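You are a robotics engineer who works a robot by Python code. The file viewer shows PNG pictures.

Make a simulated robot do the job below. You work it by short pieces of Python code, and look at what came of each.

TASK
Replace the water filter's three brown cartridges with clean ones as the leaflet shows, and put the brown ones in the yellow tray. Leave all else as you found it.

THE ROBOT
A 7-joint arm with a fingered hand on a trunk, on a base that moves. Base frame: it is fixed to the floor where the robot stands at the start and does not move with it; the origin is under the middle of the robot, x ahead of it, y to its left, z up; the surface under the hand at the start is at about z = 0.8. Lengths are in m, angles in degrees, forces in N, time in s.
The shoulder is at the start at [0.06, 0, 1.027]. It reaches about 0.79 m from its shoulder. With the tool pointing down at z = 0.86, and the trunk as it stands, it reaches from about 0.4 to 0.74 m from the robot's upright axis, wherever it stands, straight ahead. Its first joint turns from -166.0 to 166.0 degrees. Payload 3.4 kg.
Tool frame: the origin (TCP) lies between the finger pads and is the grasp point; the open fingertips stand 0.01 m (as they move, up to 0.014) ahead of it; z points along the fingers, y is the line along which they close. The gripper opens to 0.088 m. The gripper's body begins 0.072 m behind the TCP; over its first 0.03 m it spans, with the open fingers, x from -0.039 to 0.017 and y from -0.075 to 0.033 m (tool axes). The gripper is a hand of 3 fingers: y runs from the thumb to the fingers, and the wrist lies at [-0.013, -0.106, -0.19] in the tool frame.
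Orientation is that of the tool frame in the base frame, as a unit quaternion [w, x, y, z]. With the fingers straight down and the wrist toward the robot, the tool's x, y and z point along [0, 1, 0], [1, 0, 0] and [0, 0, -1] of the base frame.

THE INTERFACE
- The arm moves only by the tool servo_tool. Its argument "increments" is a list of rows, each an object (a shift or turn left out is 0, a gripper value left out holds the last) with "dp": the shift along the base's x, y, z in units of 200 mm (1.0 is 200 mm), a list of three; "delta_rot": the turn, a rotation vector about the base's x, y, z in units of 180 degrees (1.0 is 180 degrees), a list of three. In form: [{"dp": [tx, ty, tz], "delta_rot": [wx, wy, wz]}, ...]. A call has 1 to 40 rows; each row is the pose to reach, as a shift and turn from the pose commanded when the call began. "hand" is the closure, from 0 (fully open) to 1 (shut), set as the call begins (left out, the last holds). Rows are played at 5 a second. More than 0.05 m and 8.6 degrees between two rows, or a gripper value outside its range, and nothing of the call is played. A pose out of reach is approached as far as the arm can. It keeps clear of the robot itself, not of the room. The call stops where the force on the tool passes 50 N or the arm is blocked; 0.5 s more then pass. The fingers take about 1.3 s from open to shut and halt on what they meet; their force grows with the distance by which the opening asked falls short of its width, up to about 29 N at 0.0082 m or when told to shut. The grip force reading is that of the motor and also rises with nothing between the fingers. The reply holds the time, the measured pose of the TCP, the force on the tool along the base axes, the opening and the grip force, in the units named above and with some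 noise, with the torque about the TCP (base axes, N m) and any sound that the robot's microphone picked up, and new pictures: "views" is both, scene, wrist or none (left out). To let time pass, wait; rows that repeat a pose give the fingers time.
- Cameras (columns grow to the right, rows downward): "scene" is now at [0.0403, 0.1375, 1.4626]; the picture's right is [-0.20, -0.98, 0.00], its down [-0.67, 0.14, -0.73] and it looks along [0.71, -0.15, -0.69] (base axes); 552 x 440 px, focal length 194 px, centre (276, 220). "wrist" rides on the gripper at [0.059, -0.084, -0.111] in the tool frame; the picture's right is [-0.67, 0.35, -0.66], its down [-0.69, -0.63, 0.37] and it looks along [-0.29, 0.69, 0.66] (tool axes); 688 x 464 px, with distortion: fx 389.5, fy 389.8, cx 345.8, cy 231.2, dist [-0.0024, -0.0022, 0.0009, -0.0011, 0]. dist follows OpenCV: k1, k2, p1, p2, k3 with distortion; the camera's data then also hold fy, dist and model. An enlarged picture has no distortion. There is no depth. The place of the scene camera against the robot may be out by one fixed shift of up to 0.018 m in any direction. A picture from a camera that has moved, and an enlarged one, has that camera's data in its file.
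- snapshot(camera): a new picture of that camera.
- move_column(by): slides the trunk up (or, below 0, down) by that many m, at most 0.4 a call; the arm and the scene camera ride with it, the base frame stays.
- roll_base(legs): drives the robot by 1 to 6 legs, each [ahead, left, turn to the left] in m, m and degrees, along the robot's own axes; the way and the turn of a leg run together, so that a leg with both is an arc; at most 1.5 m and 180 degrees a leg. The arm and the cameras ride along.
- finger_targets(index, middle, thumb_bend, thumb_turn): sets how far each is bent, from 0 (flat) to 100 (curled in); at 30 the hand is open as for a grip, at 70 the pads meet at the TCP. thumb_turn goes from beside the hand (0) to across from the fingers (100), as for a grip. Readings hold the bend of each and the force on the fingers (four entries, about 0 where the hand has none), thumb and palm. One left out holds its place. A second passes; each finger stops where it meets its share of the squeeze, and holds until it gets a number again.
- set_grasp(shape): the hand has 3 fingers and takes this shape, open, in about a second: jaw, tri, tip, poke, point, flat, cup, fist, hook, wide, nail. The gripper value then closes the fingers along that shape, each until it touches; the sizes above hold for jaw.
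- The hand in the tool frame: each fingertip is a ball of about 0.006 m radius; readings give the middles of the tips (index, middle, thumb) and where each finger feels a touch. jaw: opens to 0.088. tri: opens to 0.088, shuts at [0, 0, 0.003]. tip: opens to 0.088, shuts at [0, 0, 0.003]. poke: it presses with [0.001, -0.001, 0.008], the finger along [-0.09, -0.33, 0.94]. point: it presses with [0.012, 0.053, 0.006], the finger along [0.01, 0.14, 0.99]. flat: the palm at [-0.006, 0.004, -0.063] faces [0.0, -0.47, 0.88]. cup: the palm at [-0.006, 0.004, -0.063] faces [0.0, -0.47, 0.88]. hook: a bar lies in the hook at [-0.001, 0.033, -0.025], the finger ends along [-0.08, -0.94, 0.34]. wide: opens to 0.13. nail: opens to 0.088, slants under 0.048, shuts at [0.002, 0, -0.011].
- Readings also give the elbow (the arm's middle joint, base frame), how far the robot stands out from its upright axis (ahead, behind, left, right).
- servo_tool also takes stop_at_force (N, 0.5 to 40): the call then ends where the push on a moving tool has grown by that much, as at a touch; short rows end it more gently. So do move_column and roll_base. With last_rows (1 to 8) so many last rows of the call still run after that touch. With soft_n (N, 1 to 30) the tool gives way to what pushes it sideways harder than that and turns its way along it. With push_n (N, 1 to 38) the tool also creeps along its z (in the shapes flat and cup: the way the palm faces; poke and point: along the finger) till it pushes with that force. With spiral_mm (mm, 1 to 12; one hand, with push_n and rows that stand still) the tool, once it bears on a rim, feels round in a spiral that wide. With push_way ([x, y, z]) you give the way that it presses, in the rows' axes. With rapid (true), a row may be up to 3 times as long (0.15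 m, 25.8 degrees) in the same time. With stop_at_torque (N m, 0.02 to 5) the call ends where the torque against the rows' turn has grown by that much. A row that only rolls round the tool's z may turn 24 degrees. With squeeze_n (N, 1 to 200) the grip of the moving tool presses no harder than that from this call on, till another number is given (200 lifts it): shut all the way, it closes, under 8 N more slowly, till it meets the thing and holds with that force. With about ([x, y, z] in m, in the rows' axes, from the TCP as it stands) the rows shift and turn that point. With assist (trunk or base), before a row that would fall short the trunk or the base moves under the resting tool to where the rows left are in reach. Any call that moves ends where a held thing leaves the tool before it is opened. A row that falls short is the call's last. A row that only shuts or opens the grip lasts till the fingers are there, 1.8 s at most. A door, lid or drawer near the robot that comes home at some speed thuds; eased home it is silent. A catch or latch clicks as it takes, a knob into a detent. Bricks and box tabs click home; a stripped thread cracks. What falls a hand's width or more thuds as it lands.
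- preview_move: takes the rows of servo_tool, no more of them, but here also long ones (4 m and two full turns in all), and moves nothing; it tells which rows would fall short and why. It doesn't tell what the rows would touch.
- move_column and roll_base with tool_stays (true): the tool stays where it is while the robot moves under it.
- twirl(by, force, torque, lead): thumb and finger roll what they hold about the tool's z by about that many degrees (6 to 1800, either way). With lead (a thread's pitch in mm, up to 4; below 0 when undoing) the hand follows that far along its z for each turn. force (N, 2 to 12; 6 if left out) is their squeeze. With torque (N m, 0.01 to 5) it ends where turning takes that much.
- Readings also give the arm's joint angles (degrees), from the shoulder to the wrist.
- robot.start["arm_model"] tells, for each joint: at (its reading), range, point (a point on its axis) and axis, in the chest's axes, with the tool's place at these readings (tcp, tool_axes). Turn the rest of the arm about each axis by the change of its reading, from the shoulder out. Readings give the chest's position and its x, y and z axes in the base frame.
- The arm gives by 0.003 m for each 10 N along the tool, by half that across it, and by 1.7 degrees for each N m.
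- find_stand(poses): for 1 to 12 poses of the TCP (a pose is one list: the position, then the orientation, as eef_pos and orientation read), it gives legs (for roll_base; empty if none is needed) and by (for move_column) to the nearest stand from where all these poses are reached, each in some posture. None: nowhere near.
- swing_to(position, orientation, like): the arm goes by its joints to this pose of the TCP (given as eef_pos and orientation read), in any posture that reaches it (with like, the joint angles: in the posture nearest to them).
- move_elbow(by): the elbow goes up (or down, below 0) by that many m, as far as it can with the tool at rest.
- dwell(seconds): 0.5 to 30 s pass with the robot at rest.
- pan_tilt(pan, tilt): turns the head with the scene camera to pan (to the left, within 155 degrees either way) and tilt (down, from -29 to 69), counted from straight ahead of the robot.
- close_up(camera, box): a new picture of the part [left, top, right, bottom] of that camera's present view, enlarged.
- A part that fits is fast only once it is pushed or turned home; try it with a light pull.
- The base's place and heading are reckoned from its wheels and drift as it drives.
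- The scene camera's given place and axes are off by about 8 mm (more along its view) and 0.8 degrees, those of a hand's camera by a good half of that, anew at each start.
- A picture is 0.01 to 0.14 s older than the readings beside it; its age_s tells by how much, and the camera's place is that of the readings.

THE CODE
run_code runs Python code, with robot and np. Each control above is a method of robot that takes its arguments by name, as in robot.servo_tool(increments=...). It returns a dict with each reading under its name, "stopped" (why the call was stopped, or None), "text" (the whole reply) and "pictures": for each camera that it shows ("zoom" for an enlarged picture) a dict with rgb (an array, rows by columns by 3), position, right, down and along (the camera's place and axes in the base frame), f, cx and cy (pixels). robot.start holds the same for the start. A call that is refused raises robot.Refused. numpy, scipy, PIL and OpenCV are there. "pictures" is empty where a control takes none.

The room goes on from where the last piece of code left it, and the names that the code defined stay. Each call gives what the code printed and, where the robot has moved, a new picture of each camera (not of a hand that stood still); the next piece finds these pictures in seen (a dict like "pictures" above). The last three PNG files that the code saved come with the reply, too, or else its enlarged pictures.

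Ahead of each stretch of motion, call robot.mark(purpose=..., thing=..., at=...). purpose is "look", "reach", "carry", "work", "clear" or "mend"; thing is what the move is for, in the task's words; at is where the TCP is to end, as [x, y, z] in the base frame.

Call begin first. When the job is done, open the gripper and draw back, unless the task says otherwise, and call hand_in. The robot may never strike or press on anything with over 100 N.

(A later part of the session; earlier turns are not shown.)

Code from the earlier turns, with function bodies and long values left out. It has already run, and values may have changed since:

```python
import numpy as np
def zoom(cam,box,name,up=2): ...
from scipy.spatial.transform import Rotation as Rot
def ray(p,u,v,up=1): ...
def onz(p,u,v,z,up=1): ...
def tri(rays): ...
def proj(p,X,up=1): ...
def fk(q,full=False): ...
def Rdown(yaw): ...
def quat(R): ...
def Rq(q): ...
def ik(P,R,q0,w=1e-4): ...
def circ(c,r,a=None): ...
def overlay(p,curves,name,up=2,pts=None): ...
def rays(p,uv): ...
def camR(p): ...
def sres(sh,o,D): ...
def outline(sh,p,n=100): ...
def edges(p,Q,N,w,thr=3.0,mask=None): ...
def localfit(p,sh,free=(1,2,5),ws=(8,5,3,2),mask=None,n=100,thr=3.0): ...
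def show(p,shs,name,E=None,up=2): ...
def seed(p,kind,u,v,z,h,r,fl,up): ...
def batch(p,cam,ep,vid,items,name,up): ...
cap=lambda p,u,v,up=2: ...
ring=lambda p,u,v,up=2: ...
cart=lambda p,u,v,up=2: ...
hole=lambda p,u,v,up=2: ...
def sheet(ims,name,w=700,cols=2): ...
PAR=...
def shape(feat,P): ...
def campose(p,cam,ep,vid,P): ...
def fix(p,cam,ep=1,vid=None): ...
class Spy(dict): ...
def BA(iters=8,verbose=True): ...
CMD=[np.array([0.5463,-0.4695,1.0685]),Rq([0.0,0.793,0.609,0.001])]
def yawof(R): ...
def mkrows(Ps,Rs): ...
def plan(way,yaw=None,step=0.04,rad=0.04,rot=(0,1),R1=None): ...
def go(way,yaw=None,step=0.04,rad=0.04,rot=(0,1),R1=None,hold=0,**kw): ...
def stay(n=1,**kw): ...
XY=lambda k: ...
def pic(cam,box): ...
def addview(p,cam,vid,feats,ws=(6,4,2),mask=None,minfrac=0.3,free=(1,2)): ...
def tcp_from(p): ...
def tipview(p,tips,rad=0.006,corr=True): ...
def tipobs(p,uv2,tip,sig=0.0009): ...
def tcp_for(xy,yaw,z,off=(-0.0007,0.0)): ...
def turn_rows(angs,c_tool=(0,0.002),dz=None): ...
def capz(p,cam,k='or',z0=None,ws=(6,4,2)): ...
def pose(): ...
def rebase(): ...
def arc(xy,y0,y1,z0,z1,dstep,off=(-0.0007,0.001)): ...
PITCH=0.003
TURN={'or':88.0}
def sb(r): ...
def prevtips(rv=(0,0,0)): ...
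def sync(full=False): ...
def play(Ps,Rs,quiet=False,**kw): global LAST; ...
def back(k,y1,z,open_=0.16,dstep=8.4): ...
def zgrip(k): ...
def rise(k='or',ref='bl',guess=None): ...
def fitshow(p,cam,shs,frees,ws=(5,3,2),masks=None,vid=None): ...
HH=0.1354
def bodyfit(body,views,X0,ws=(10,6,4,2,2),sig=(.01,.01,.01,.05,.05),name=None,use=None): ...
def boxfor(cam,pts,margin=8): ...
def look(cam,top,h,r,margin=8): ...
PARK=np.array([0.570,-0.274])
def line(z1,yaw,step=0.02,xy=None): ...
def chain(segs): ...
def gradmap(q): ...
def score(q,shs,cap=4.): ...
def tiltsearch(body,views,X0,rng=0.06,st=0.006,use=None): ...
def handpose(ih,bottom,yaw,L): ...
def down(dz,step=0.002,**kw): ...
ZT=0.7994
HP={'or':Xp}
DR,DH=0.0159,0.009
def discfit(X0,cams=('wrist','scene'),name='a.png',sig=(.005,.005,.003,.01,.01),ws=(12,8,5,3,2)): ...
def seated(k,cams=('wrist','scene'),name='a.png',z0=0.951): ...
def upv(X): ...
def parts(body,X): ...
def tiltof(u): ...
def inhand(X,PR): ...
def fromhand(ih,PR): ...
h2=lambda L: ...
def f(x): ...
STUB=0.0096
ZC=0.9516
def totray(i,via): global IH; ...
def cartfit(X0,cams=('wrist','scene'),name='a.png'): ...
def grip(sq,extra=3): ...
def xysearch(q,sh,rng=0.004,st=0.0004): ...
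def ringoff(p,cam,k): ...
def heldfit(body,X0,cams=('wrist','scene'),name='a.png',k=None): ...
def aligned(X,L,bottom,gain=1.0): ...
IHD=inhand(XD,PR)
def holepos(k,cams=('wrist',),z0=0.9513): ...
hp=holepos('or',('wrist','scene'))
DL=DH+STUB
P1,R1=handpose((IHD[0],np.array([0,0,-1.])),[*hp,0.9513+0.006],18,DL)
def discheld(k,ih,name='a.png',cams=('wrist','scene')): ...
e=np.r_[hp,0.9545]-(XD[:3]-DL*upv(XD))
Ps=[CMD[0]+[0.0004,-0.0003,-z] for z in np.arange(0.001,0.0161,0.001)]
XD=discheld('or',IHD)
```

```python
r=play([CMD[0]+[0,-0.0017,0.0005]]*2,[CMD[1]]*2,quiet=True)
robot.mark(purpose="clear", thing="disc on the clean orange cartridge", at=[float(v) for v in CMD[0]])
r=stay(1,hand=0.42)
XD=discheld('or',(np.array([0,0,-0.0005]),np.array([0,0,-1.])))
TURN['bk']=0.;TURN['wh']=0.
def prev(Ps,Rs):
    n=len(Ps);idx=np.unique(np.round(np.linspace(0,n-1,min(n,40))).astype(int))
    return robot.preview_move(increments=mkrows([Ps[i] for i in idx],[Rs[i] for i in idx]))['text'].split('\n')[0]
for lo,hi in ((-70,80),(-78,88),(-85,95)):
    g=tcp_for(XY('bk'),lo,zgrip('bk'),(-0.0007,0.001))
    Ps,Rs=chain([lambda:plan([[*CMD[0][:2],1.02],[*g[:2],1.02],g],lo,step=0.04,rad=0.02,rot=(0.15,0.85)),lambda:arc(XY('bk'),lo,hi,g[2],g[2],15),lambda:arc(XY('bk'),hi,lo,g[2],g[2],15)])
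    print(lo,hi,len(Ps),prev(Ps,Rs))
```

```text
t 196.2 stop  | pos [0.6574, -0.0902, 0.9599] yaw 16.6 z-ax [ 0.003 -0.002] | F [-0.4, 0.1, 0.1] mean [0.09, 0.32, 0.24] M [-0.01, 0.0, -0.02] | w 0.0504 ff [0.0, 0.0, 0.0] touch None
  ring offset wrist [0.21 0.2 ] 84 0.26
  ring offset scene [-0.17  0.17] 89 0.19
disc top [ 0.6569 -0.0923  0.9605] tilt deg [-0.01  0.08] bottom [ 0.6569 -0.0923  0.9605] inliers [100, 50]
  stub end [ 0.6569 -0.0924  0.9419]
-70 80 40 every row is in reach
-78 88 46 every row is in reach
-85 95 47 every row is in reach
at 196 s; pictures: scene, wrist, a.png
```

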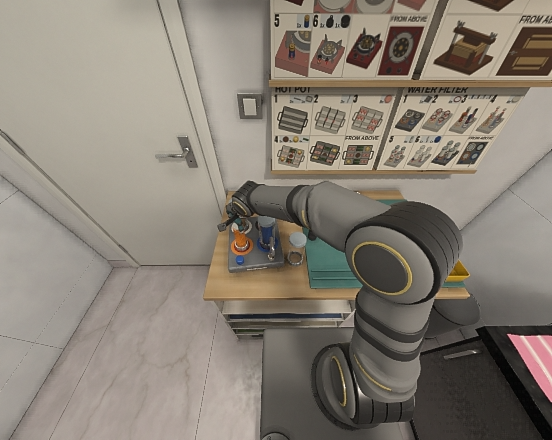

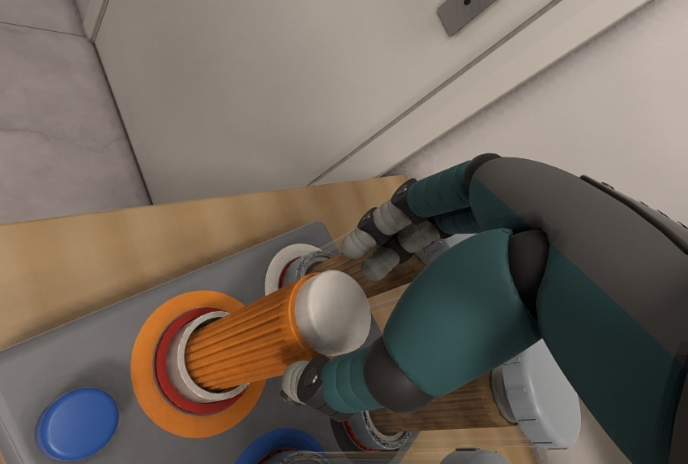

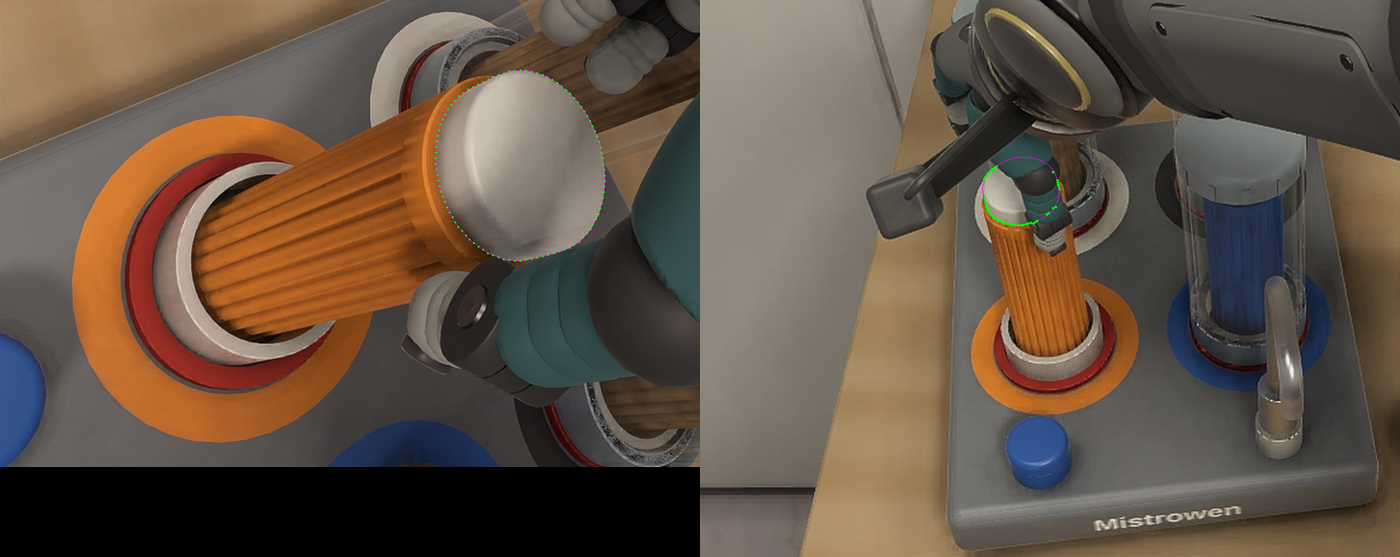

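```python
OFF=(-0.0007,0.0005)
def arc(xy,y0,y1,z0,z1,dstep,off=OFF):
    n=max(2,int(np.ceil(abs(y1-y0)/dstep)));v=np.ones(n+1);v[0]=v[-1]=.5;f=np.cumsum(v)/v.sum()
    return [tcp_for(xy,y0+(y1-y0)*x,z0+(z1-z0)*x,off) for x in f],[Rdown(y0+(y1-y0)*x) for x in f]
def stroke(k,y1,pull=0.0,tq=0.3):
    y0=yawof(CMD[1]);z=zgrip(k);d=y1-y0
    Ps,Rs=arc(XY(k),y0,y1,z+pull,z+pull+PITCH*d/360,8.2)
    r=play(Ps,Rs,stop_at_torque=tq);TURN[k]+=yawof(CMD[1])-y0;return r
k='bk';LO_,HI_=-80,90
g=tcp_for(XY(k),LO_,zgrip(k),OFF)
robot.mark(purpose="reach", thing="housing over the brown cartridge on the black ring", at=[float(v) for v in g])
r=go([[*CMD[0][:2],1.015],[*g[:2],1.015],[*g[:2],0.997]],LO_,step=0.03,rad=0.015,rot=(0.15,0.9),hand=0.16)
PR=pose();print(PR[0],g)
p=look('wrist',[*XY(k),PAR['cap_z']],HH,.045);capz(p,'wrist',k).save('a.png')
```

```text
t 200.4 stop  | pos [0.7377, -0.1991, 0.999] yaw -81.5 z-ax [0.004 0.002] | F [-0.1, -0.1, 0.9] mean None M [0.04, 0.0, -0.03] | w 0.0739 ff [0.0, 0.0, 0.1] touch None
[ 0.7354 -0.1997  0.9975] [ 0.7366 -0.1994  0.9732]
wrist cap [ 0.7343 -0.1994  0.9785] 68 0.28
wrist ring [ 0.7342 -0.1993  0.84  ] 83 0.17
at 200 s; pictures: scene, wrist, a.png
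```

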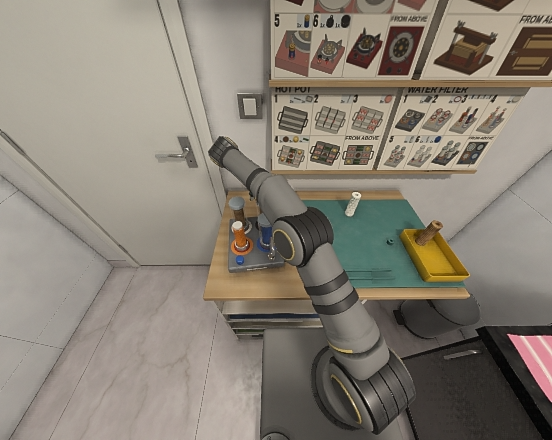

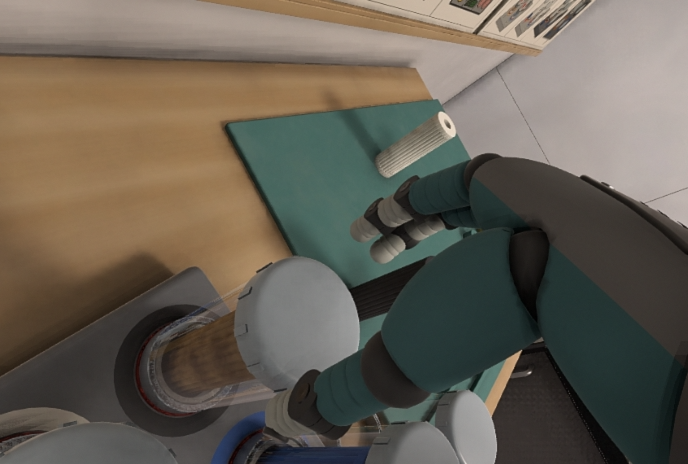

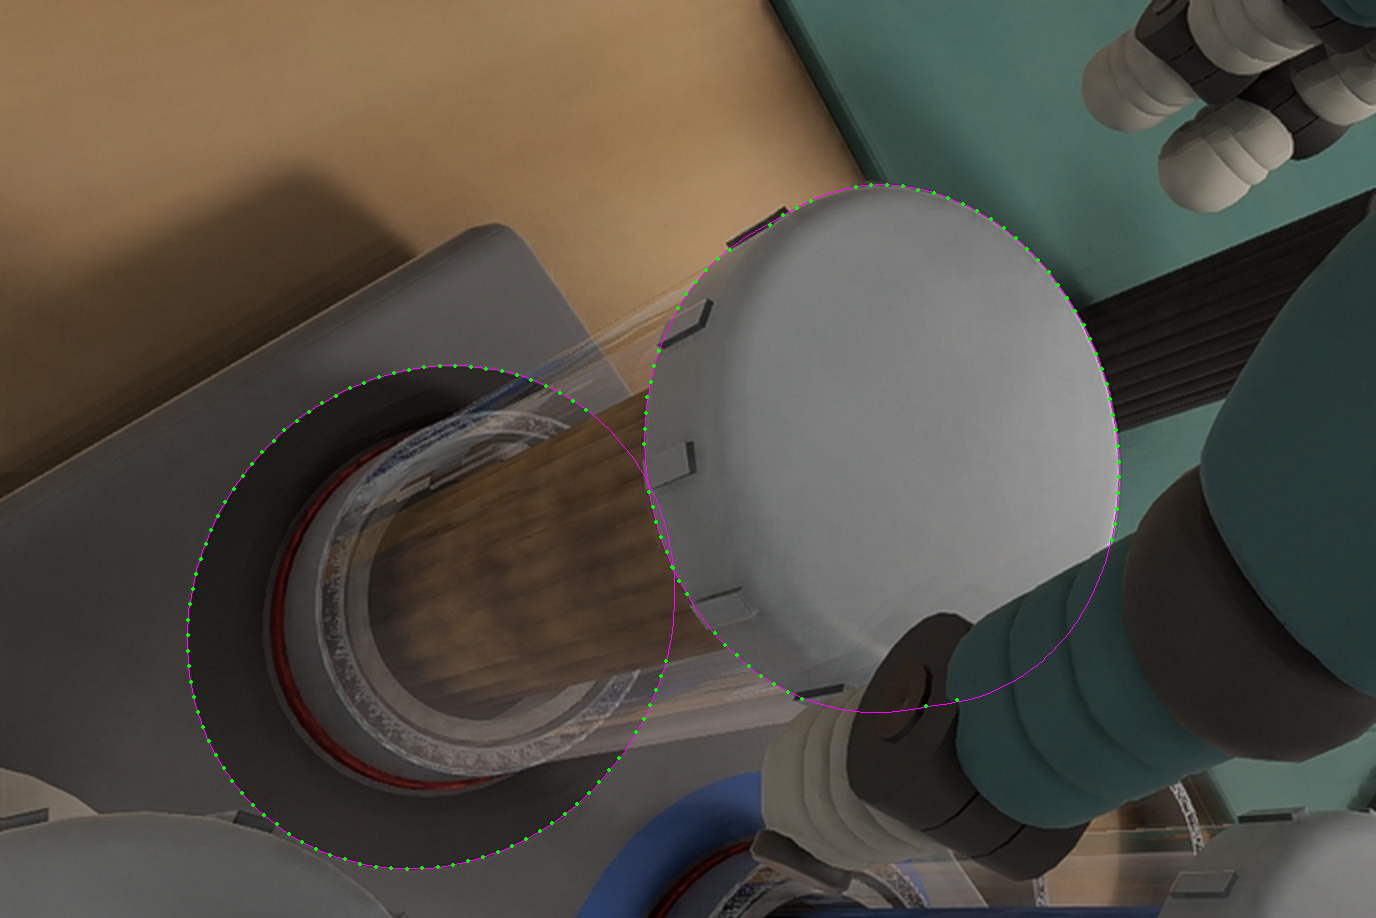

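```python
CMD[1]=Rot.from_euler('z',-1.4,degrees=True).as_matrix()@CMD[1]
r=go([g],LO_,step=0.012)
robot.mark(purpose="work", thing="housing on the black ring", at=[float(v) for v in tcp_for(XY(k),HI_,zgrip(k)+0.004,OFF)])
for i in range(3):
    if i: r=back(k,LO_,zgrip(k))
    r=grip(18)
    r=stroke(k,HI_)
    if r['stopped']: break
print(TURN,TURN[k]/120);p=rise(k)
```

```text
t 201.6 stop  | pos [0.7355, -0.1993, 0.9738] yaw -79.8 z-ax [0. 0.] | F [0.3, -0.6, 0.8] mean None M [-0.01, -0.04, 0.0] | w 0.0739 ff [0.1, 0.0, 0.1] touch None
t 203.3 stop  | pos [0.7365, -0.1994, 0.973] yaw -79.9 z-ax [0. 0.] | F [0.0, -0.4, -0.5] mean [-0.02, -0.56, -0.14] M [-0.02, 0.02, -0.01] | w 0.0511 ff [11.4, 5.6, 16.1] touch [[0.0048, 0.0257, 0.0028], [-0.0072, 0.0258, 0.0034], [-0.0006, -0.0303, 0.0032]]
t 208.2 stop  | pos [0.7364, -0.1998, 0.9753] yaw 90.2 z-ax [-0.     0.006] | F [3.3, 4.8, 0.7] mean None M [0.01, -0.02, -0.02] | w 0.0475 ff [13.2, 7.3, 15.3] touch [[0.0044, 0.0273, 0.0029], [-0.0098, 0.0258, 0.0032], [-0.0007, -0.0288, 0.0022]]
t 215.0 stop  | pos [0.737, -0.1987, 0.9753] yaw -79.9 z-ax [0.004 0.004] | F [-0.4, -0.6, -0.6] mean None M [0.02, 0.01, 0.0] | w 0.0744 ff [0.0, 0.0, 0.0] touch None
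t 216.8 stop  | pos [0.7373, -0.1989, 0.9748] yaw -79.8 z-ax [0.002 0.   ] | F [-0.3, -1.3, -0.1] mean [0.35, -0.53, 0.12] M [-0.02, 0.01, 0.0] | w 0.0473 ff [12.3, 6.2, 16.5] touch [[0.0038, 0.0278, 0.0032], [-0.0084, 0.0273, 0.0035], [0.0, -0.0279, 0.0028]]
t 221.7 stop  | pos [0.7352, -0.2004, 0.977] yaw 90.2 z-ax [-0.004  0.006] | F [0.4, 3.6, -2.5] mean None M [0.05, -0.01, -0.06] | w 0.047 ff [11.8, 8.2, 16.3] touch [[0.0045, 0.0282, 0.0033], [-0.008, 0.0276, 0.0031], [-0.0015, -0.0275, 0.0022]]
t 227.8 stop  | pos [0.7379, -0.1982, 0.9756] yaw -79.8 z-ax [0.008 0.001] | F [-0.1, -0.3, 0.3] mean None M [-0.02, -0.04, -0.03] | w 0.0744 ff [0.1, 0.1, 0.0] touch None
t 230.2 stop  | pos [0.7381, -0.1983, 0.9754] yaw -80.1 z-ax [0.006 0.001] | F [0.9, -0.6, -0.4] mean [0.44, -0.17, 0.15] M [0.06, -0.03, -0.01] | w 0.0484 ff [10.4, 6.7, 16.3] touch [[0.0044, 0.0262, 0.004], [-0.0086, 0.0263, 0.0028], [0.0006, -0.0293, 0.0023]]
t 235.2 stop  | pos [0.7337, -0.2004, 0.9779] yaw 90.5 z-ax [-0.002  0.002] | F [2.3, 4.3, 1.3] mean None M [0.0, -0.05, -0.05] | w 0.049 ff [12.1, 8.5, 16.4] touch [[0.0043, 0.0283, 0.0042], [-0.0085, 0.0276, 0.0027], [-0.0015, -0.0276, 0.0026]]
{'or': 1168.0, 'bk': 510.0, 'wh': 0.0} 4.25
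{'cap_bk': (4.11, 82), 'cap_bl': (-0.18, 90), 'ring_bl': (-0.1, 76)}
at 235 s; pictures: scene, wrist, 608_zoom.png
```

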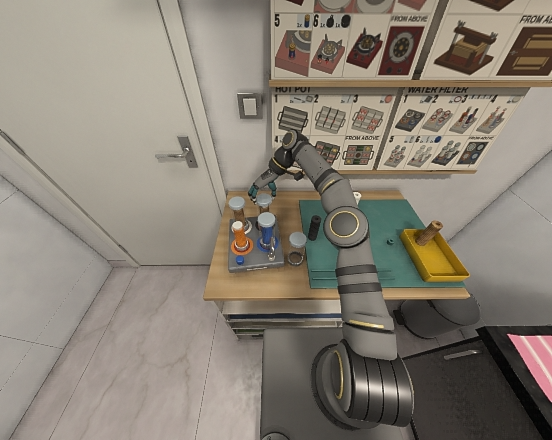

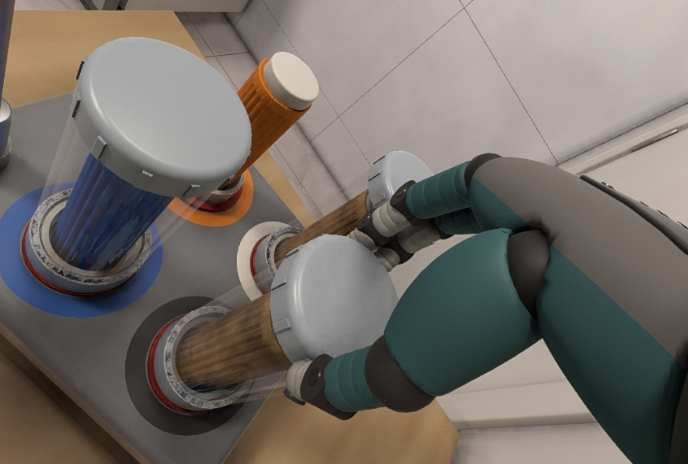

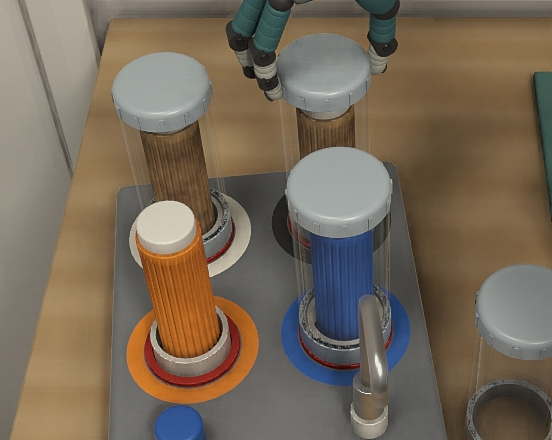

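```python
robot.mark(purpose="work", thing="housing on the black ring", at=[float(v) for v in tcp_for(XY(k),25,0.986,OFF)])
for i in range(3):
    r=back(k,LO_,zgrip(k))
    r=grip(18)
    r=stroke(k,HI_)
    if r['stopped']: break
else:
    r=back(k,LO_,zgrip(k))
    r=grip(18)
    r=stroke(k,25,pull=0.0035)
print(TURN,TURN[k]/120,pose()[0],CMD[0])
PR=pose();X=heldfit('housing',[*XY(k),PR[0][2]+0.006,0,0],cams=('wrist',),k=k);IH=inhand(X,PR);print(IH)
```

```text
t 241.4 stop  | pos [0.7382, -0.1992, 0.9784] yaw -79.8 z-ax [0.006 0.005] | F [0.5, 0.2, -0.4] mean None M [-0.01, 0.03, 0.01] | w 0.0752 ff [0.1, 0.0, 0.0] touch None
t 243.9 stop  | pos [0.7381, -0.1992, 0.978] yaw -79.8 z-ax [0.004 0.004] | F [-0.1, -1.0, -0.9] mean [0.46, -0.28, -0.01] M [0.02, -0.02, -0.03] | w 0.0502 ff [10.7, 5.7, 15.9] touch [[0.0046, 0.0271, 0.0029], [-0.0081, 0.0268, 0.0029], [-0.0002, -0.0289, 0.0028]]
t 248.8 stop  | pos [0.736, -0.1984, 0.9802] yaw 90.2 z-ax [0.002 0.   ] | F [-0.8, 4.8, -0.1] mean None M [0.07, 0.0, -0.04] | w 0.0488 ff [13.1, 8.0, 16.3] touch [[0.0037, 0.0263, 0.0037], [-0.0078, 0.027, 0.0028], [-0.0013, -0.0282, 0.0029]]
t 255.6 stop  | pos [0.7366, -0.1987, 0.9801] yaw -79.8 z-ax [ 0.008 -0.001] | F [0.2, 0.0, -0.2] mean None M [0.0, 0.03, 0.01] | w 0.0751 ff [0.0, 0.0, 0.1] touch None
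t 257.6 stop  | pos [0.7373, -0.1993, 0.9789] yaw -79.7 z-ax [ 0.008 -0.001] | F [0.8, -2.3, 0.4] mean [0.19, -0.8, 0.08] M [-0.03, 0.0, 0.04] | w 0.0496 ff [12.1, 6.2, 16.3] touch [[0.0048, 0.0267, 0.0033], [-0.008, 0.0255, 0.0034], [-0.0007, -0.0288, 0.0036]]
t 262.5 stop  | pos [0.7362, -0.1985, 0.9797] yaw 90.2 z-ax [-0.002  0.006] | F [-1.1, 4.5, 0.9] mean None M [-0.01, 0.01, 0.0] | w 0.0472 ff [13.0, 7.2, 15.7] touch [[0.0051, 0.0278, 0.0027], [-0.0083, 0.0269, 0.0028], [0.0, -0.0296, 0.0031]]
t 268.8 stop  | pos [0.7375, -0.1998, 0.9801] yaw -80.0 z-ax [0.006 0.003] | F [0.3, 0.5, -1.1] mean None M [-0.01, -0.02, -0.02] | w 0.0753 ff [0.1, 0.0, 0.0] touch None
t 270.6 stop  | pos [0.7376, -0.2001, 0.98] yaw -79.9 z-ax [0.006 0.001] | F [0.0, 0.1, -0.9] mean [-0.03, -0.32, 0.2] M [-0.02, 0.03, -0.01] | w 0.0507 ff [10.2, 6.4, 16.0] touch [[0.0046, 0.0274, 0.0026], [-0.008, 0.0262, 0.003], [-0.0004, -0.0302, 0.0033]]
t 275.5 stop  | pos [0.7356, -0.1998, 0.9832] yaw 90.3 z-ax [-0.002  0.004] | F [-1.1, 3.7, -3.1] mean None M [0.03, -0.03, -0.05] | w 0.0488 ff [12.5, 8.9, 15.9] touch [[0.0048, 0.0276, 0.0038], [-0.0083, 0.027, 0.0031], [-0.0016, -0.0282, 0.0033]]
t 282.2 stop  | pos [0.7371, -0.1983, 0.9818] yaw -79.9 z-ax [0.002 0.   ] | F [0.0, 0.3, 0.1] mean None M [0.01, 0.01, 0.03] | w 0.0762 ff [0.1, 0.0, 0.0] touch None
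t 284.1 stop  | pos [0.7371, -0.1984, 0.9816] yaw -79.7 z-ax [0.006 0.003] | F [-0.9, -0.2, 0.3] mean [0.02, 0.03, -0.01] M [0.02, -0.01, -0.02] | w 0.0505 ff [9.6, 5.5, 15.0] touch [[0.0045, 0.0285, 0.0036], [-0.0085, 0.0267, 0.003], [-0.0001, -0.0284, 0.0033]]
t 287.4 stop  | pos [0.7367, -0.202, 0.9874] yaw 25.3 z-ax [0. 0.] | F [-0.6, 0.3, -1.6] mean None M [0.0, -0.03, -0.01] | w 0.0469 ff [10.8, 7.2, 17.5] touch [[0.0042, 0.0275, 0.0039], [-0.0084, 0.0268, 0.0042], [0.0014, -0.0275, 0.0028]]
{'or': 1168.0, 'bk': 1125.0, 'wh': 0.0} 9.375 [ 0.7352 -0.2011  0.9864] [ 0.7353 -0.1996  0.9861]
  ring offset wrist [-0.02  0.33] 47 0.37
housing top [ 0.7346 -0.2014  0.9925] tilt deg [-0.05 -0.32] bottom [ 0.7347 -0.2006  0.8571] inliers [51, 68, 72]
(array([ 0.    , -0.0006, -0.0061]), array([-0.0028, -0.0034, -1.    ]))
at 287 s; pictures: scene, wrist, a.png
```

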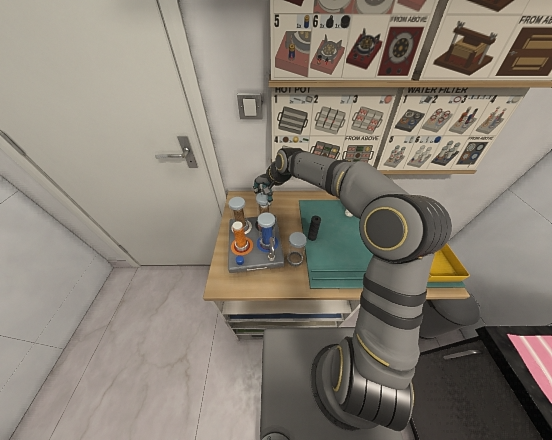

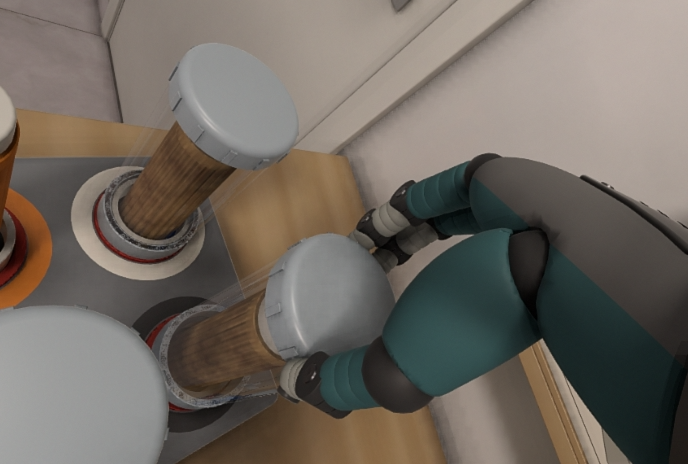

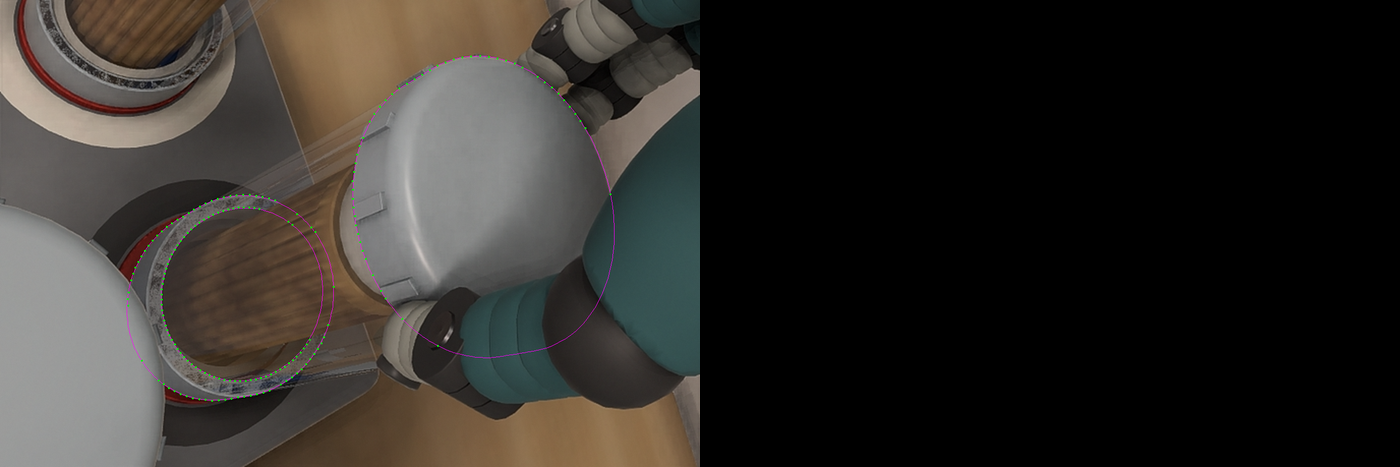

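```python
PARKS={'or':PARK,'bk':np.array([0.755,-0.312])}
def parkhousing(k,yaw,zs=ZT,top=1.13):
    global IH
    o=XY(k);pk=PARKS[k];Pa,Ra=handpose(IH,[*o,0.87],yawof(CMD[1]),HH);P1,R1=handpose(IH,[*pk,zs+0.008],yaw,HH)
    robot.mark(purpose="carry", thing="housing from the %s ring"%{'bk':'black','wh':'white'}[k], at=[float(P1[0]),float(P1[1]),float(P1[2]-0.008)])
    Ps,Rs=plan([Pa,[*Pa[:2],top],[*P1[:2],top],P1],R1=R1,step=0.022,rad=0.025,rot=(0.3,0.75))
    t=prev(Ps,Rs);print(len(Ps),t);assert t.startswith('every')
    r=play(Ps,Rs)
    PR=pose();X=heldfit('housing',fromhand(IH,PR),cams=('wrist',),name='a.png');IH=inhand(X,PR);return X
X=parkhousing('bk',-3)
```

```text
22 every row is in reach
t 292.3 stop  | pos [0.755, -0.3133, 0.9352] yaw -2.9 z-ax [-0.007 -0.001] | F [0.9, -1.0, -1.1] mean None M [-0.01, -0.03, -0.02] | w 0.0468 ff [10.2, 6.2, 16.3] touch [[0.0051, 0.0278, 0.0037], [-0.0093, 0.0261, 0.0035], [0.0014, -0.0286, 0.003]]
housing top [ 0.7546 -0.3136  0.942 ] tilt deg [ 0.39 -0.36] bottom [ 0.7537 -0.3128  0.8066] inliers [47, 96, 100]
at 292 s; pictures: scene, wrist, a.png
```

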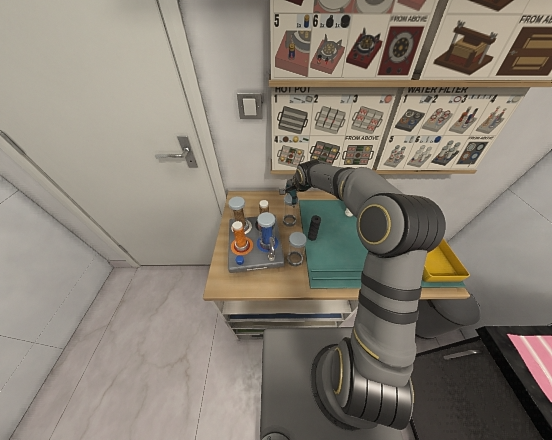

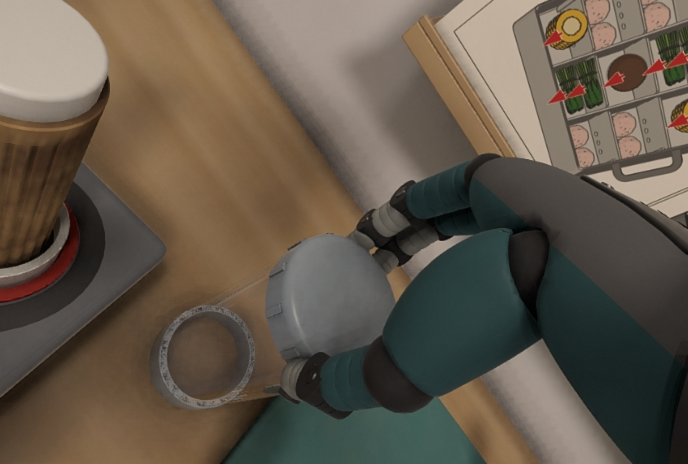

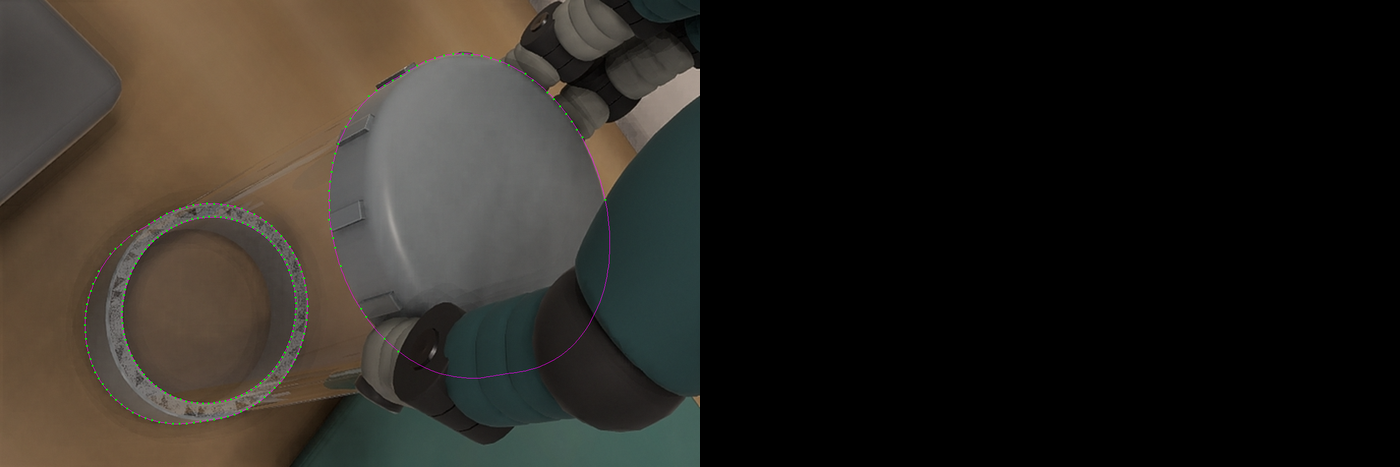

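```python
def setdown(body,name,open_,dz=0.016):
    r=down(dz,0.002,stop_at_force=2.5);PR=pose();Xo=fromhand(IH,PR);print('rest',Xo)
    assert r['stopped']
    robot.mark(purpose="clear", thing=name, at=[float(v) for v in CMD[0]])
    r=stay(1,hand=open_)
    return heldfit(body,np.r_[Xo[:3],0,0],cams=('wrist',),name='a.png')
HP['bk']=setdown('housing',"housing from the black ring",0.16)
g=tcp_for(XY('bk'),25,0.9605,(0,0))
robot.mark(purpose="reach", thing="disc on the brown cartridge at the black ring", at=[float(v) for v in g])
r=go([[*CMD[0][:2],1.01],[*g[:2],1.01],[*g[:2],0.98]],25,step=0.03,rad=0.02,rot=(0.2,0.9),hold=1)
PR=pose();XD=discheld('bk',inhand(np.r_[XY('bk'),0.9605,0,0],PR),name='b.png',cams=('wrist',));print(PR[0],CMD[0])
```

```text
t 294.0 stop stopped in row 6: the force on the tool changed by as much as was aske | pos [0.757, -0.3122, 0.9296] yaw -2.9 z-ax [-0.007 -0.001] | F [-0.7, -0.1, -1.0] mean None M [0.0, -0.02, 0.02] | w 0.0467 ff [10.4, 6.5, 16.9] touch [[0.0051, 0.0269, 0.0028], [-0.0093, 0.026, 0.0031], [0.0013, -0.0281, 0.0021]]
rest [ 0.7552 -0.3131  0.9352  0.0063 -0.0043]
t 295.4 stop  | pos [0.7569, -0.3126, 0.9292] yaw -2.9 z-ax [-0.007 -0.001] | F [0.6, 0.4, 0.3] mean [0.05, -0.11, -0.09] M [-0.03, 0.02, -0.02] | w 0.076 ff [0.1, 0.0, 0.0] touch None
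housing top [ 0.754  -0.3135  0.935 ] tilt deg [-0.19  0.05] bottom [ 0.7544 -0.3136  0.7996] inliers [37, 91, 100]
t 298.0 stop  | pos [0.7373, -0.2018, 0.9809] yaw 25.1 z-ax [0.003 0.005] | F [0.1, -0.1, 0.1] mean None M [-0.02, 0.01, 0.0] | w 0.0763 ff [0.0, 0.0, 0.0] touch None
  ring offset wrist [0.14 0.28] 51 0.35
disc top [ 0.7357 -0.2     0.9608] tilt deg [0.16 0.11] bottom [ 0.7357 -0.2     0.9608] inliers [100]
  stub end [ 0.7356 -0.2     0.9422]
[ 0.736  -0.2019  0.9808] [ 0.736 -0.2    0.98 ]
at 298 s; pictures: scene, wrist, a.png, b.png
```

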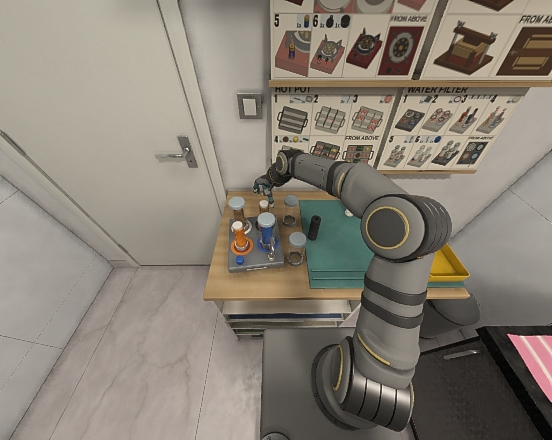

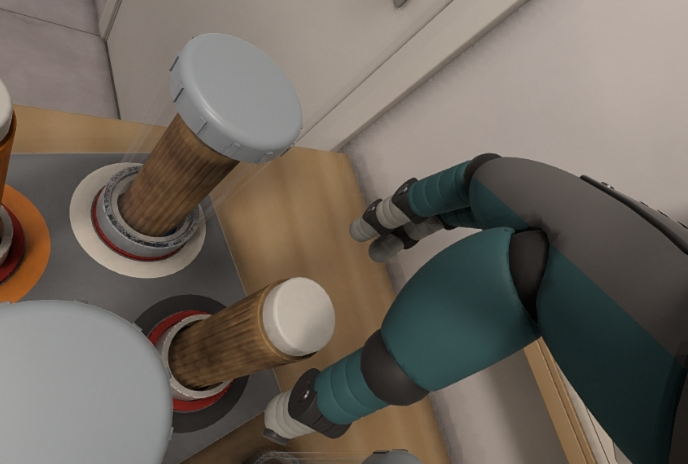

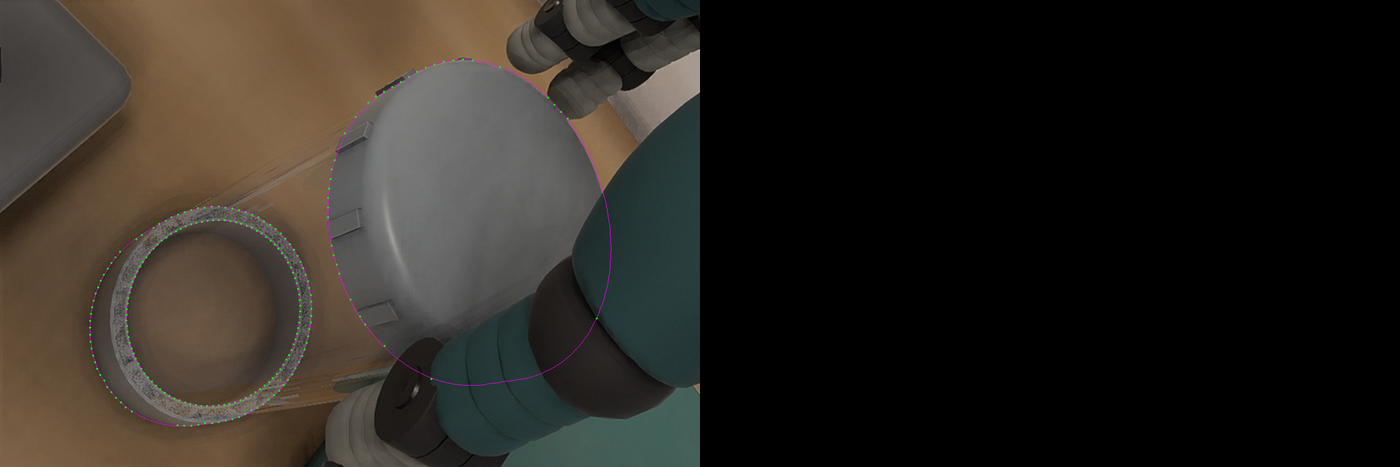

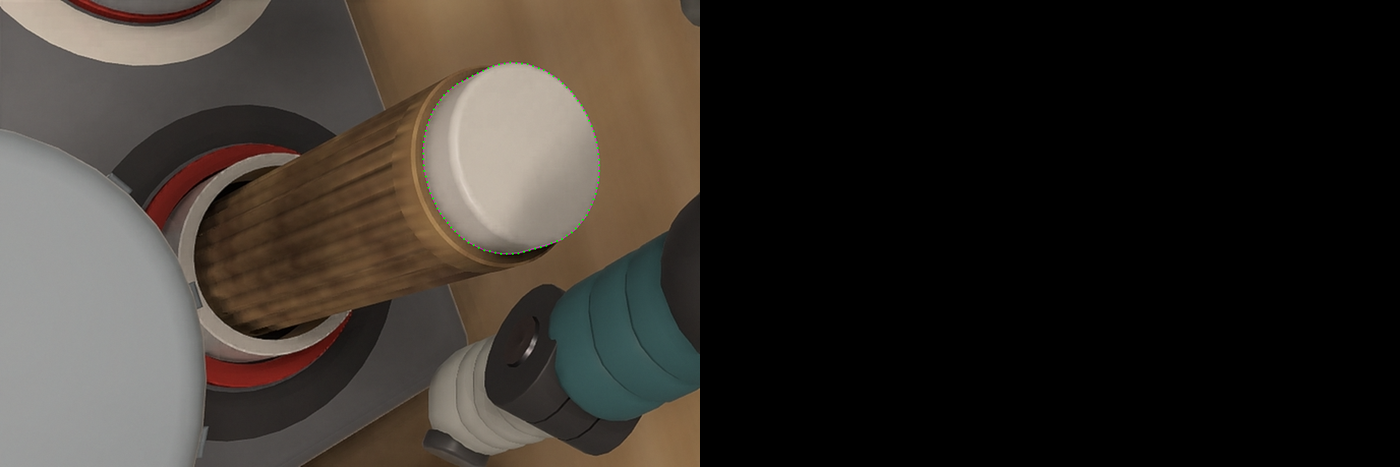

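```python
g=CMD[0]+[-0.0003,0.0015,-0.0208]
r=go([g],step=0.008,hand=0.5,hold=1);print(pose()[0],r['fingertips'])
r=stay(8,hand=1.0,squeeze_n=5);print(r['fingertips'])
PR=pose();IHD=inhand(np.r_[XY('bk'),0.9605,0,0],PR);print(IHD)
robot.mark(purpose="carry", thing="disc from the black ring", at=[*map(float,XY('bl')),0.998])
Ps=[CMD[0]+[0,0,z] for z in np.r_[np.arange(0.001,0.0061,0.001),0.008,0.011,0.015]]
r=play(Ps,[CMD[1]]*len(Ps),stop_at_force=1.5)
XD=discheld('bk',IHD,cams=('wrist',));IHD=inhand(XD,pose());print(IHD)
```

```text
t 299.5 stop  | pos [0.7361, -0.199, 0.9596] yaw 25.1 z-ax [0.003 0.005] | F [-0.4, 0.9, 0.8] mean None M [0.01, 0.0, 0.0] | w 0.0446 ff [0.1, 0.1, 0.0] touch None
[ 0.7369 -0.2002  0.9594] [[0.0052, 0.0277, 0.0033], [-0.0093, 0.0279, 0.0028], [0.0002, -0.0299, 0.0037]]
t 301.9 stop  | pos [0.736, -0.1989, 0.9598] yaw 25.1 z-ax [0.003 0.005] | F [-0.3, -0.2, 0.8] mean [0.01, 0.21, 0.35] M [0.01, 0.0, 0.02] | w 0.0248 ff [3.1, 1.6, 4.8] touch [[0.0049, 0.0148, 0.004], [-0.007, 0.0151, 0.0048], [-0.0012, -0.0163, 0.0029]]
[[0.0049, 0.0183, 0.0038], [-0.0083, 0.0181, 0.0033], [-0.0005, -0.02, 0.0035]]
(array([ 0.0003, -0.0007, -0.0009]), array([ 0.0036,  0.0034, -1.    ]))
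t 304.5 stop  | pos [0.7368, -0.1986, 0.9749] yaw 25.1 z-ax [0.003 0.005] | F [0.1, 0.2, 0.9] mean None M [-0.01, -0.01, 0.0] | w 0.0244 ff [3.1, 1.6, 4.5] touch [[0.0031, 0.0147, 0.0035], [-0.0065, 0.0139, 0.0036], [-0.0005, -0.016, 0.0032]]
  ring offset wrist [ 0.45 -0.46] 49 0.22
disc top [ 0.7361 -0.2005  0.9752] tilt deg [-0.34  0.63] bottom [ 0.7361 -0.2005  0.9752] inliers [66]
  stub end [ 0.7362 -0.2007  0.9566]
(array([-0.0005,  0.0002, -0.001 ]), array([ 0.0157,  0.003 , -0.9999]))
at 304 s; pictures: scene, wrist, a.png
```

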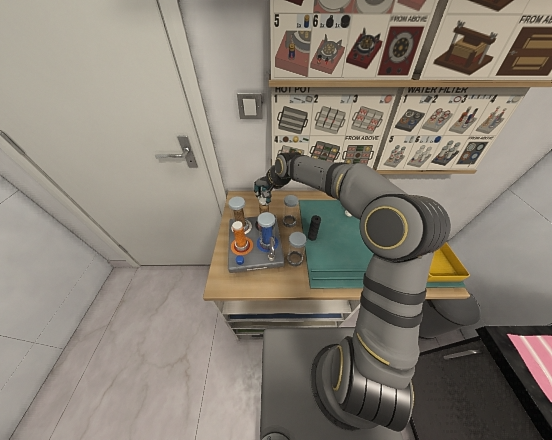

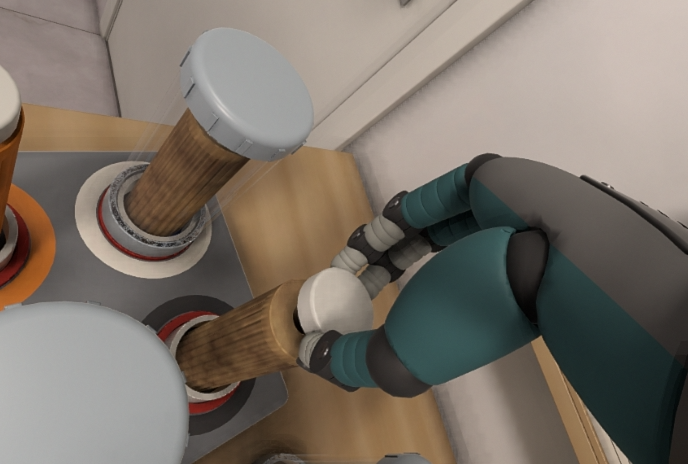

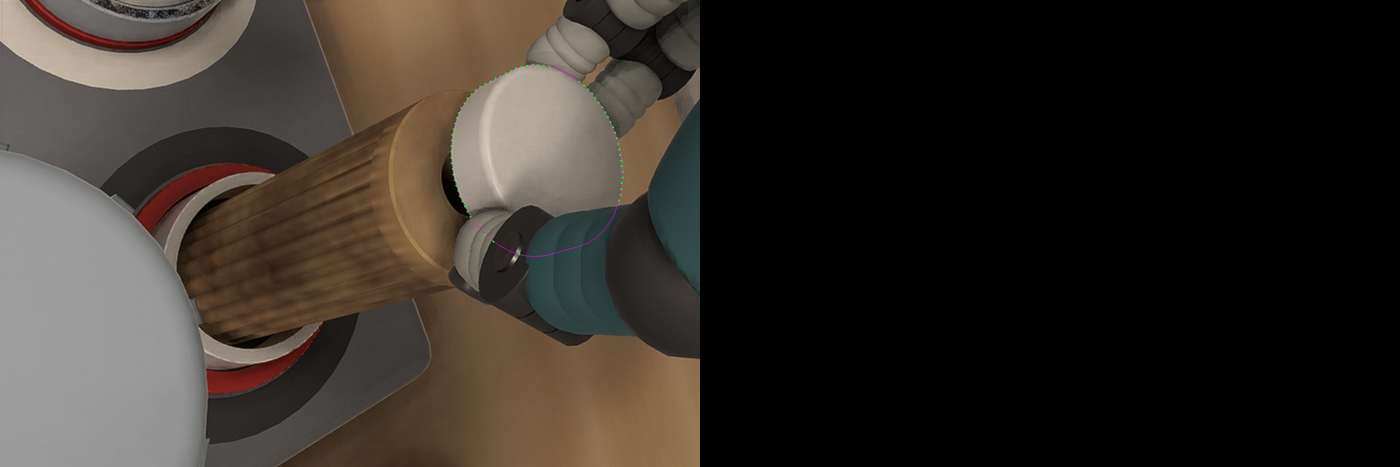

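```python
def parkdisc(yaw):
    bl=XY('bl');P1,R1=handpose((IHD[0],np.array([0,0,-1.])),[*bl,PAR['cap_z']+0.006],yaw,DL)
    r=go([[*CMD[0][:2],1.02],[*P1[:2],1.02],P1],R1=R1,step=0.02,rad=0.012,rot=(0.2,0.85),hold=2)
    PR=pose();X=fromhand(IHD,PR)
    zz=[X[2],r['eef_pos'][2]-IHD[0][2]];gap=np.mean(zz)-DL-PAR['cap_z'];print('gap',gap,zz)
    r=down(gap+0.0005,0.001,stop_at_force=1.5)
    print(fromhand(IHD,pose()))
    return discfit(fromhand(IHD,pose()),cams=('wrist',),sig=(.003,.003,.0007,.05,.05),ws=(8,5,3,2))
XD=parkdisc(12)
```

```text
t 306.9 stop  | pos [0.6439, -0.1878, 1.0034] yaw 12.2 z-ax [-0.004 -0.002] | F [-0.3, 0.5, -0.3] mean [0.17, 0.01, -0.18] M [0.02, 0.01, 0.02] | w 0.0236 ff [3.8, 1.4, 4.9] touch [[0.0043, 0.0148, 0.0043], [-0.0076, 0.0147, 0.0052], [-0.0007, -0.0149, 0.0031]]
gap 0.006666113062670065 [np.float64(1.0037189297945006), np.float64(1.0044251633951269)]
t 309.1 stop stopped in row 8: the force on the tool changed by as much as was aske | pos [0.6426, -0.1882, 0.9961] yaw 12.2 z-ax [-0.003 -0.003] | F [0.5, -0.4, 1.9] mean None M [0.02, 0.0, -0.03] | w 0.0252 ff [3.7, 1.7, 4.8] touch [[0.0044, 0.0156, 0.0047], [-0.0069, 0.0149, 0.0043], [-0.0002, -0.0146, 0.0031]]
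[ 0.6434 -0.1896  0.997   0.0045  0.0173]
disc top [ 0.6442 -0.1901  0.9972] tilt deg [0.22 0.81] bottom [ 0.6442 -0.1901  0.9972] inliers [65]
at 309 s; pictures: scene, wrist, a.png
```

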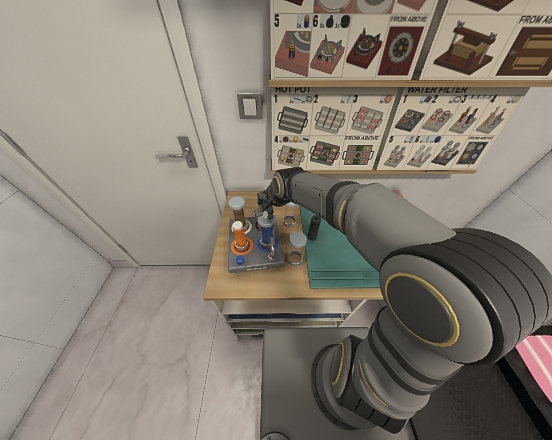

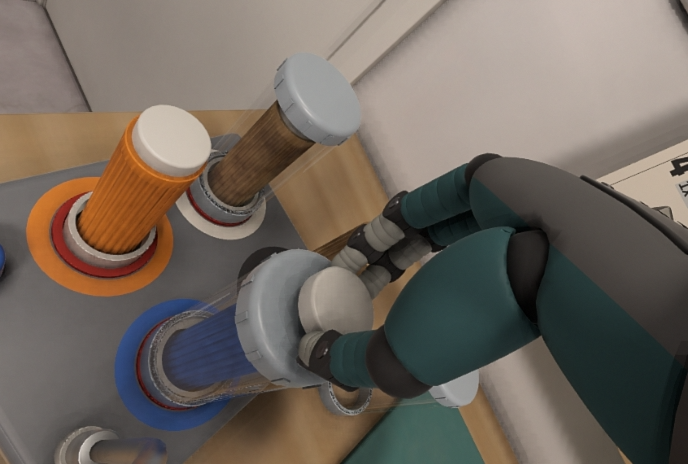

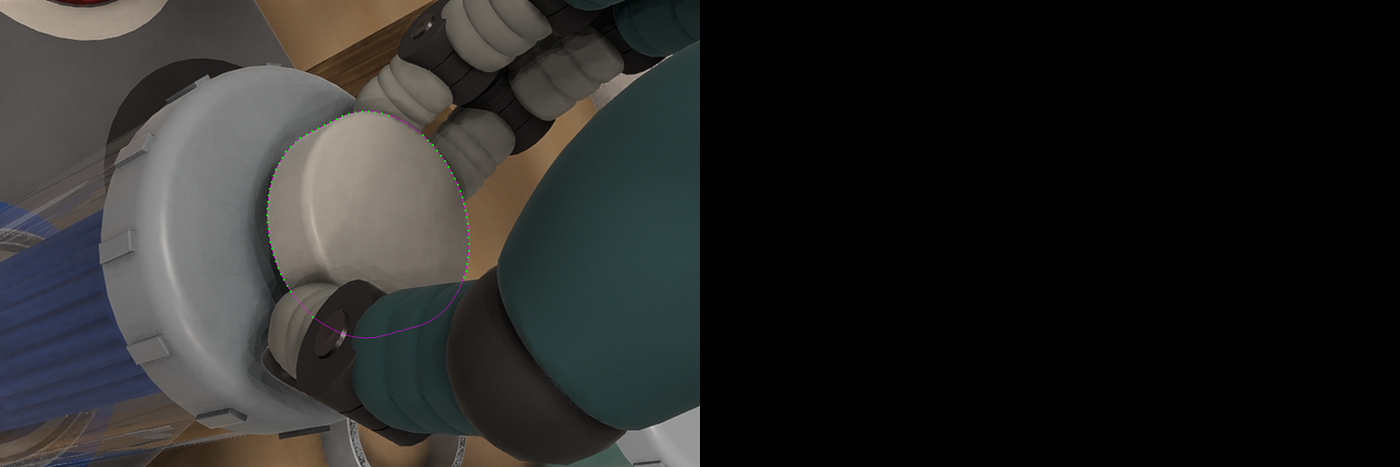

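```python
robot.mark(purpose="clear", thing="disc from the black ring", at=[float(v) for v in CMD[0]])
r=stay(1,hand=0.38)
XD=discfit(np.r_[XD[:3],0,0],cams=('wrist',),sig=(.003,.003,.0007,.05,.05),ws=(8,5,3,2))
assert np.hypot(*XD[3:])<0.06
def takeold(k,yaw):
    g=tcp_for(XY(k),yaw,ZC-0.0075,(-0.0005,0))
    robot.mark(purpose="reach", thing="brown cartridge at the %s ring"%{'bk':'black','wh':'white'}[k], at=[float(v) for v in g])
    r=go([[*CMD[0][:2],1.03],[*g[:2],1.03],[*g[:2],0.968]],yaw,step=0.025,rad=0.016,rot=(0.2,0.8),hold=1)
    PR=pose();hp=holepos(k);print(PR[0],CMD[0],r['eef_pos']);return g
g=takeold('bk',25)
```

```text
t 310.5 stop  | pos [0.6426, -0.1883, 0.9957] yaw 12.2 z-ax [-0.004 -0.002] | F [-0.4, -0.7, 0.7] mean [0.1, -0.03, 0.68] M [-0.04, -0.02, -0.01] | w 0.0554 ff [0.0, 0.1, 0.0] touch None
disc top [ 0.6433 -0.1902  0.9979] tilt deg [-0.07 -0.45] bottom [ 0.6433 -0.1902  0.9979] inliers [86]
t 312.9 stop  | pos [0.7356, -0.2019, 0.9681] yaw 25.0 z-ax [-0.001  0.003] | F [0.1, -0.5, -0.1] mean None M [0.01, 0.03, 0.01] | w 0.0558 ff [0.0, 0.1, 0.1] touch None
  ring offset wrist [-1.39 -0.45] 47 0.22
  hole wrist [ 0.7365 -0.1998] off [0.45 0.19] 100 0.27
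[ 0.7344 -0.2024  0.9679] [ 0.7358 -0.1996  0.968 ] [0.7356, -0.2019, 0.9681]
at 313 s; pictures: scene, wrist, a.png
```

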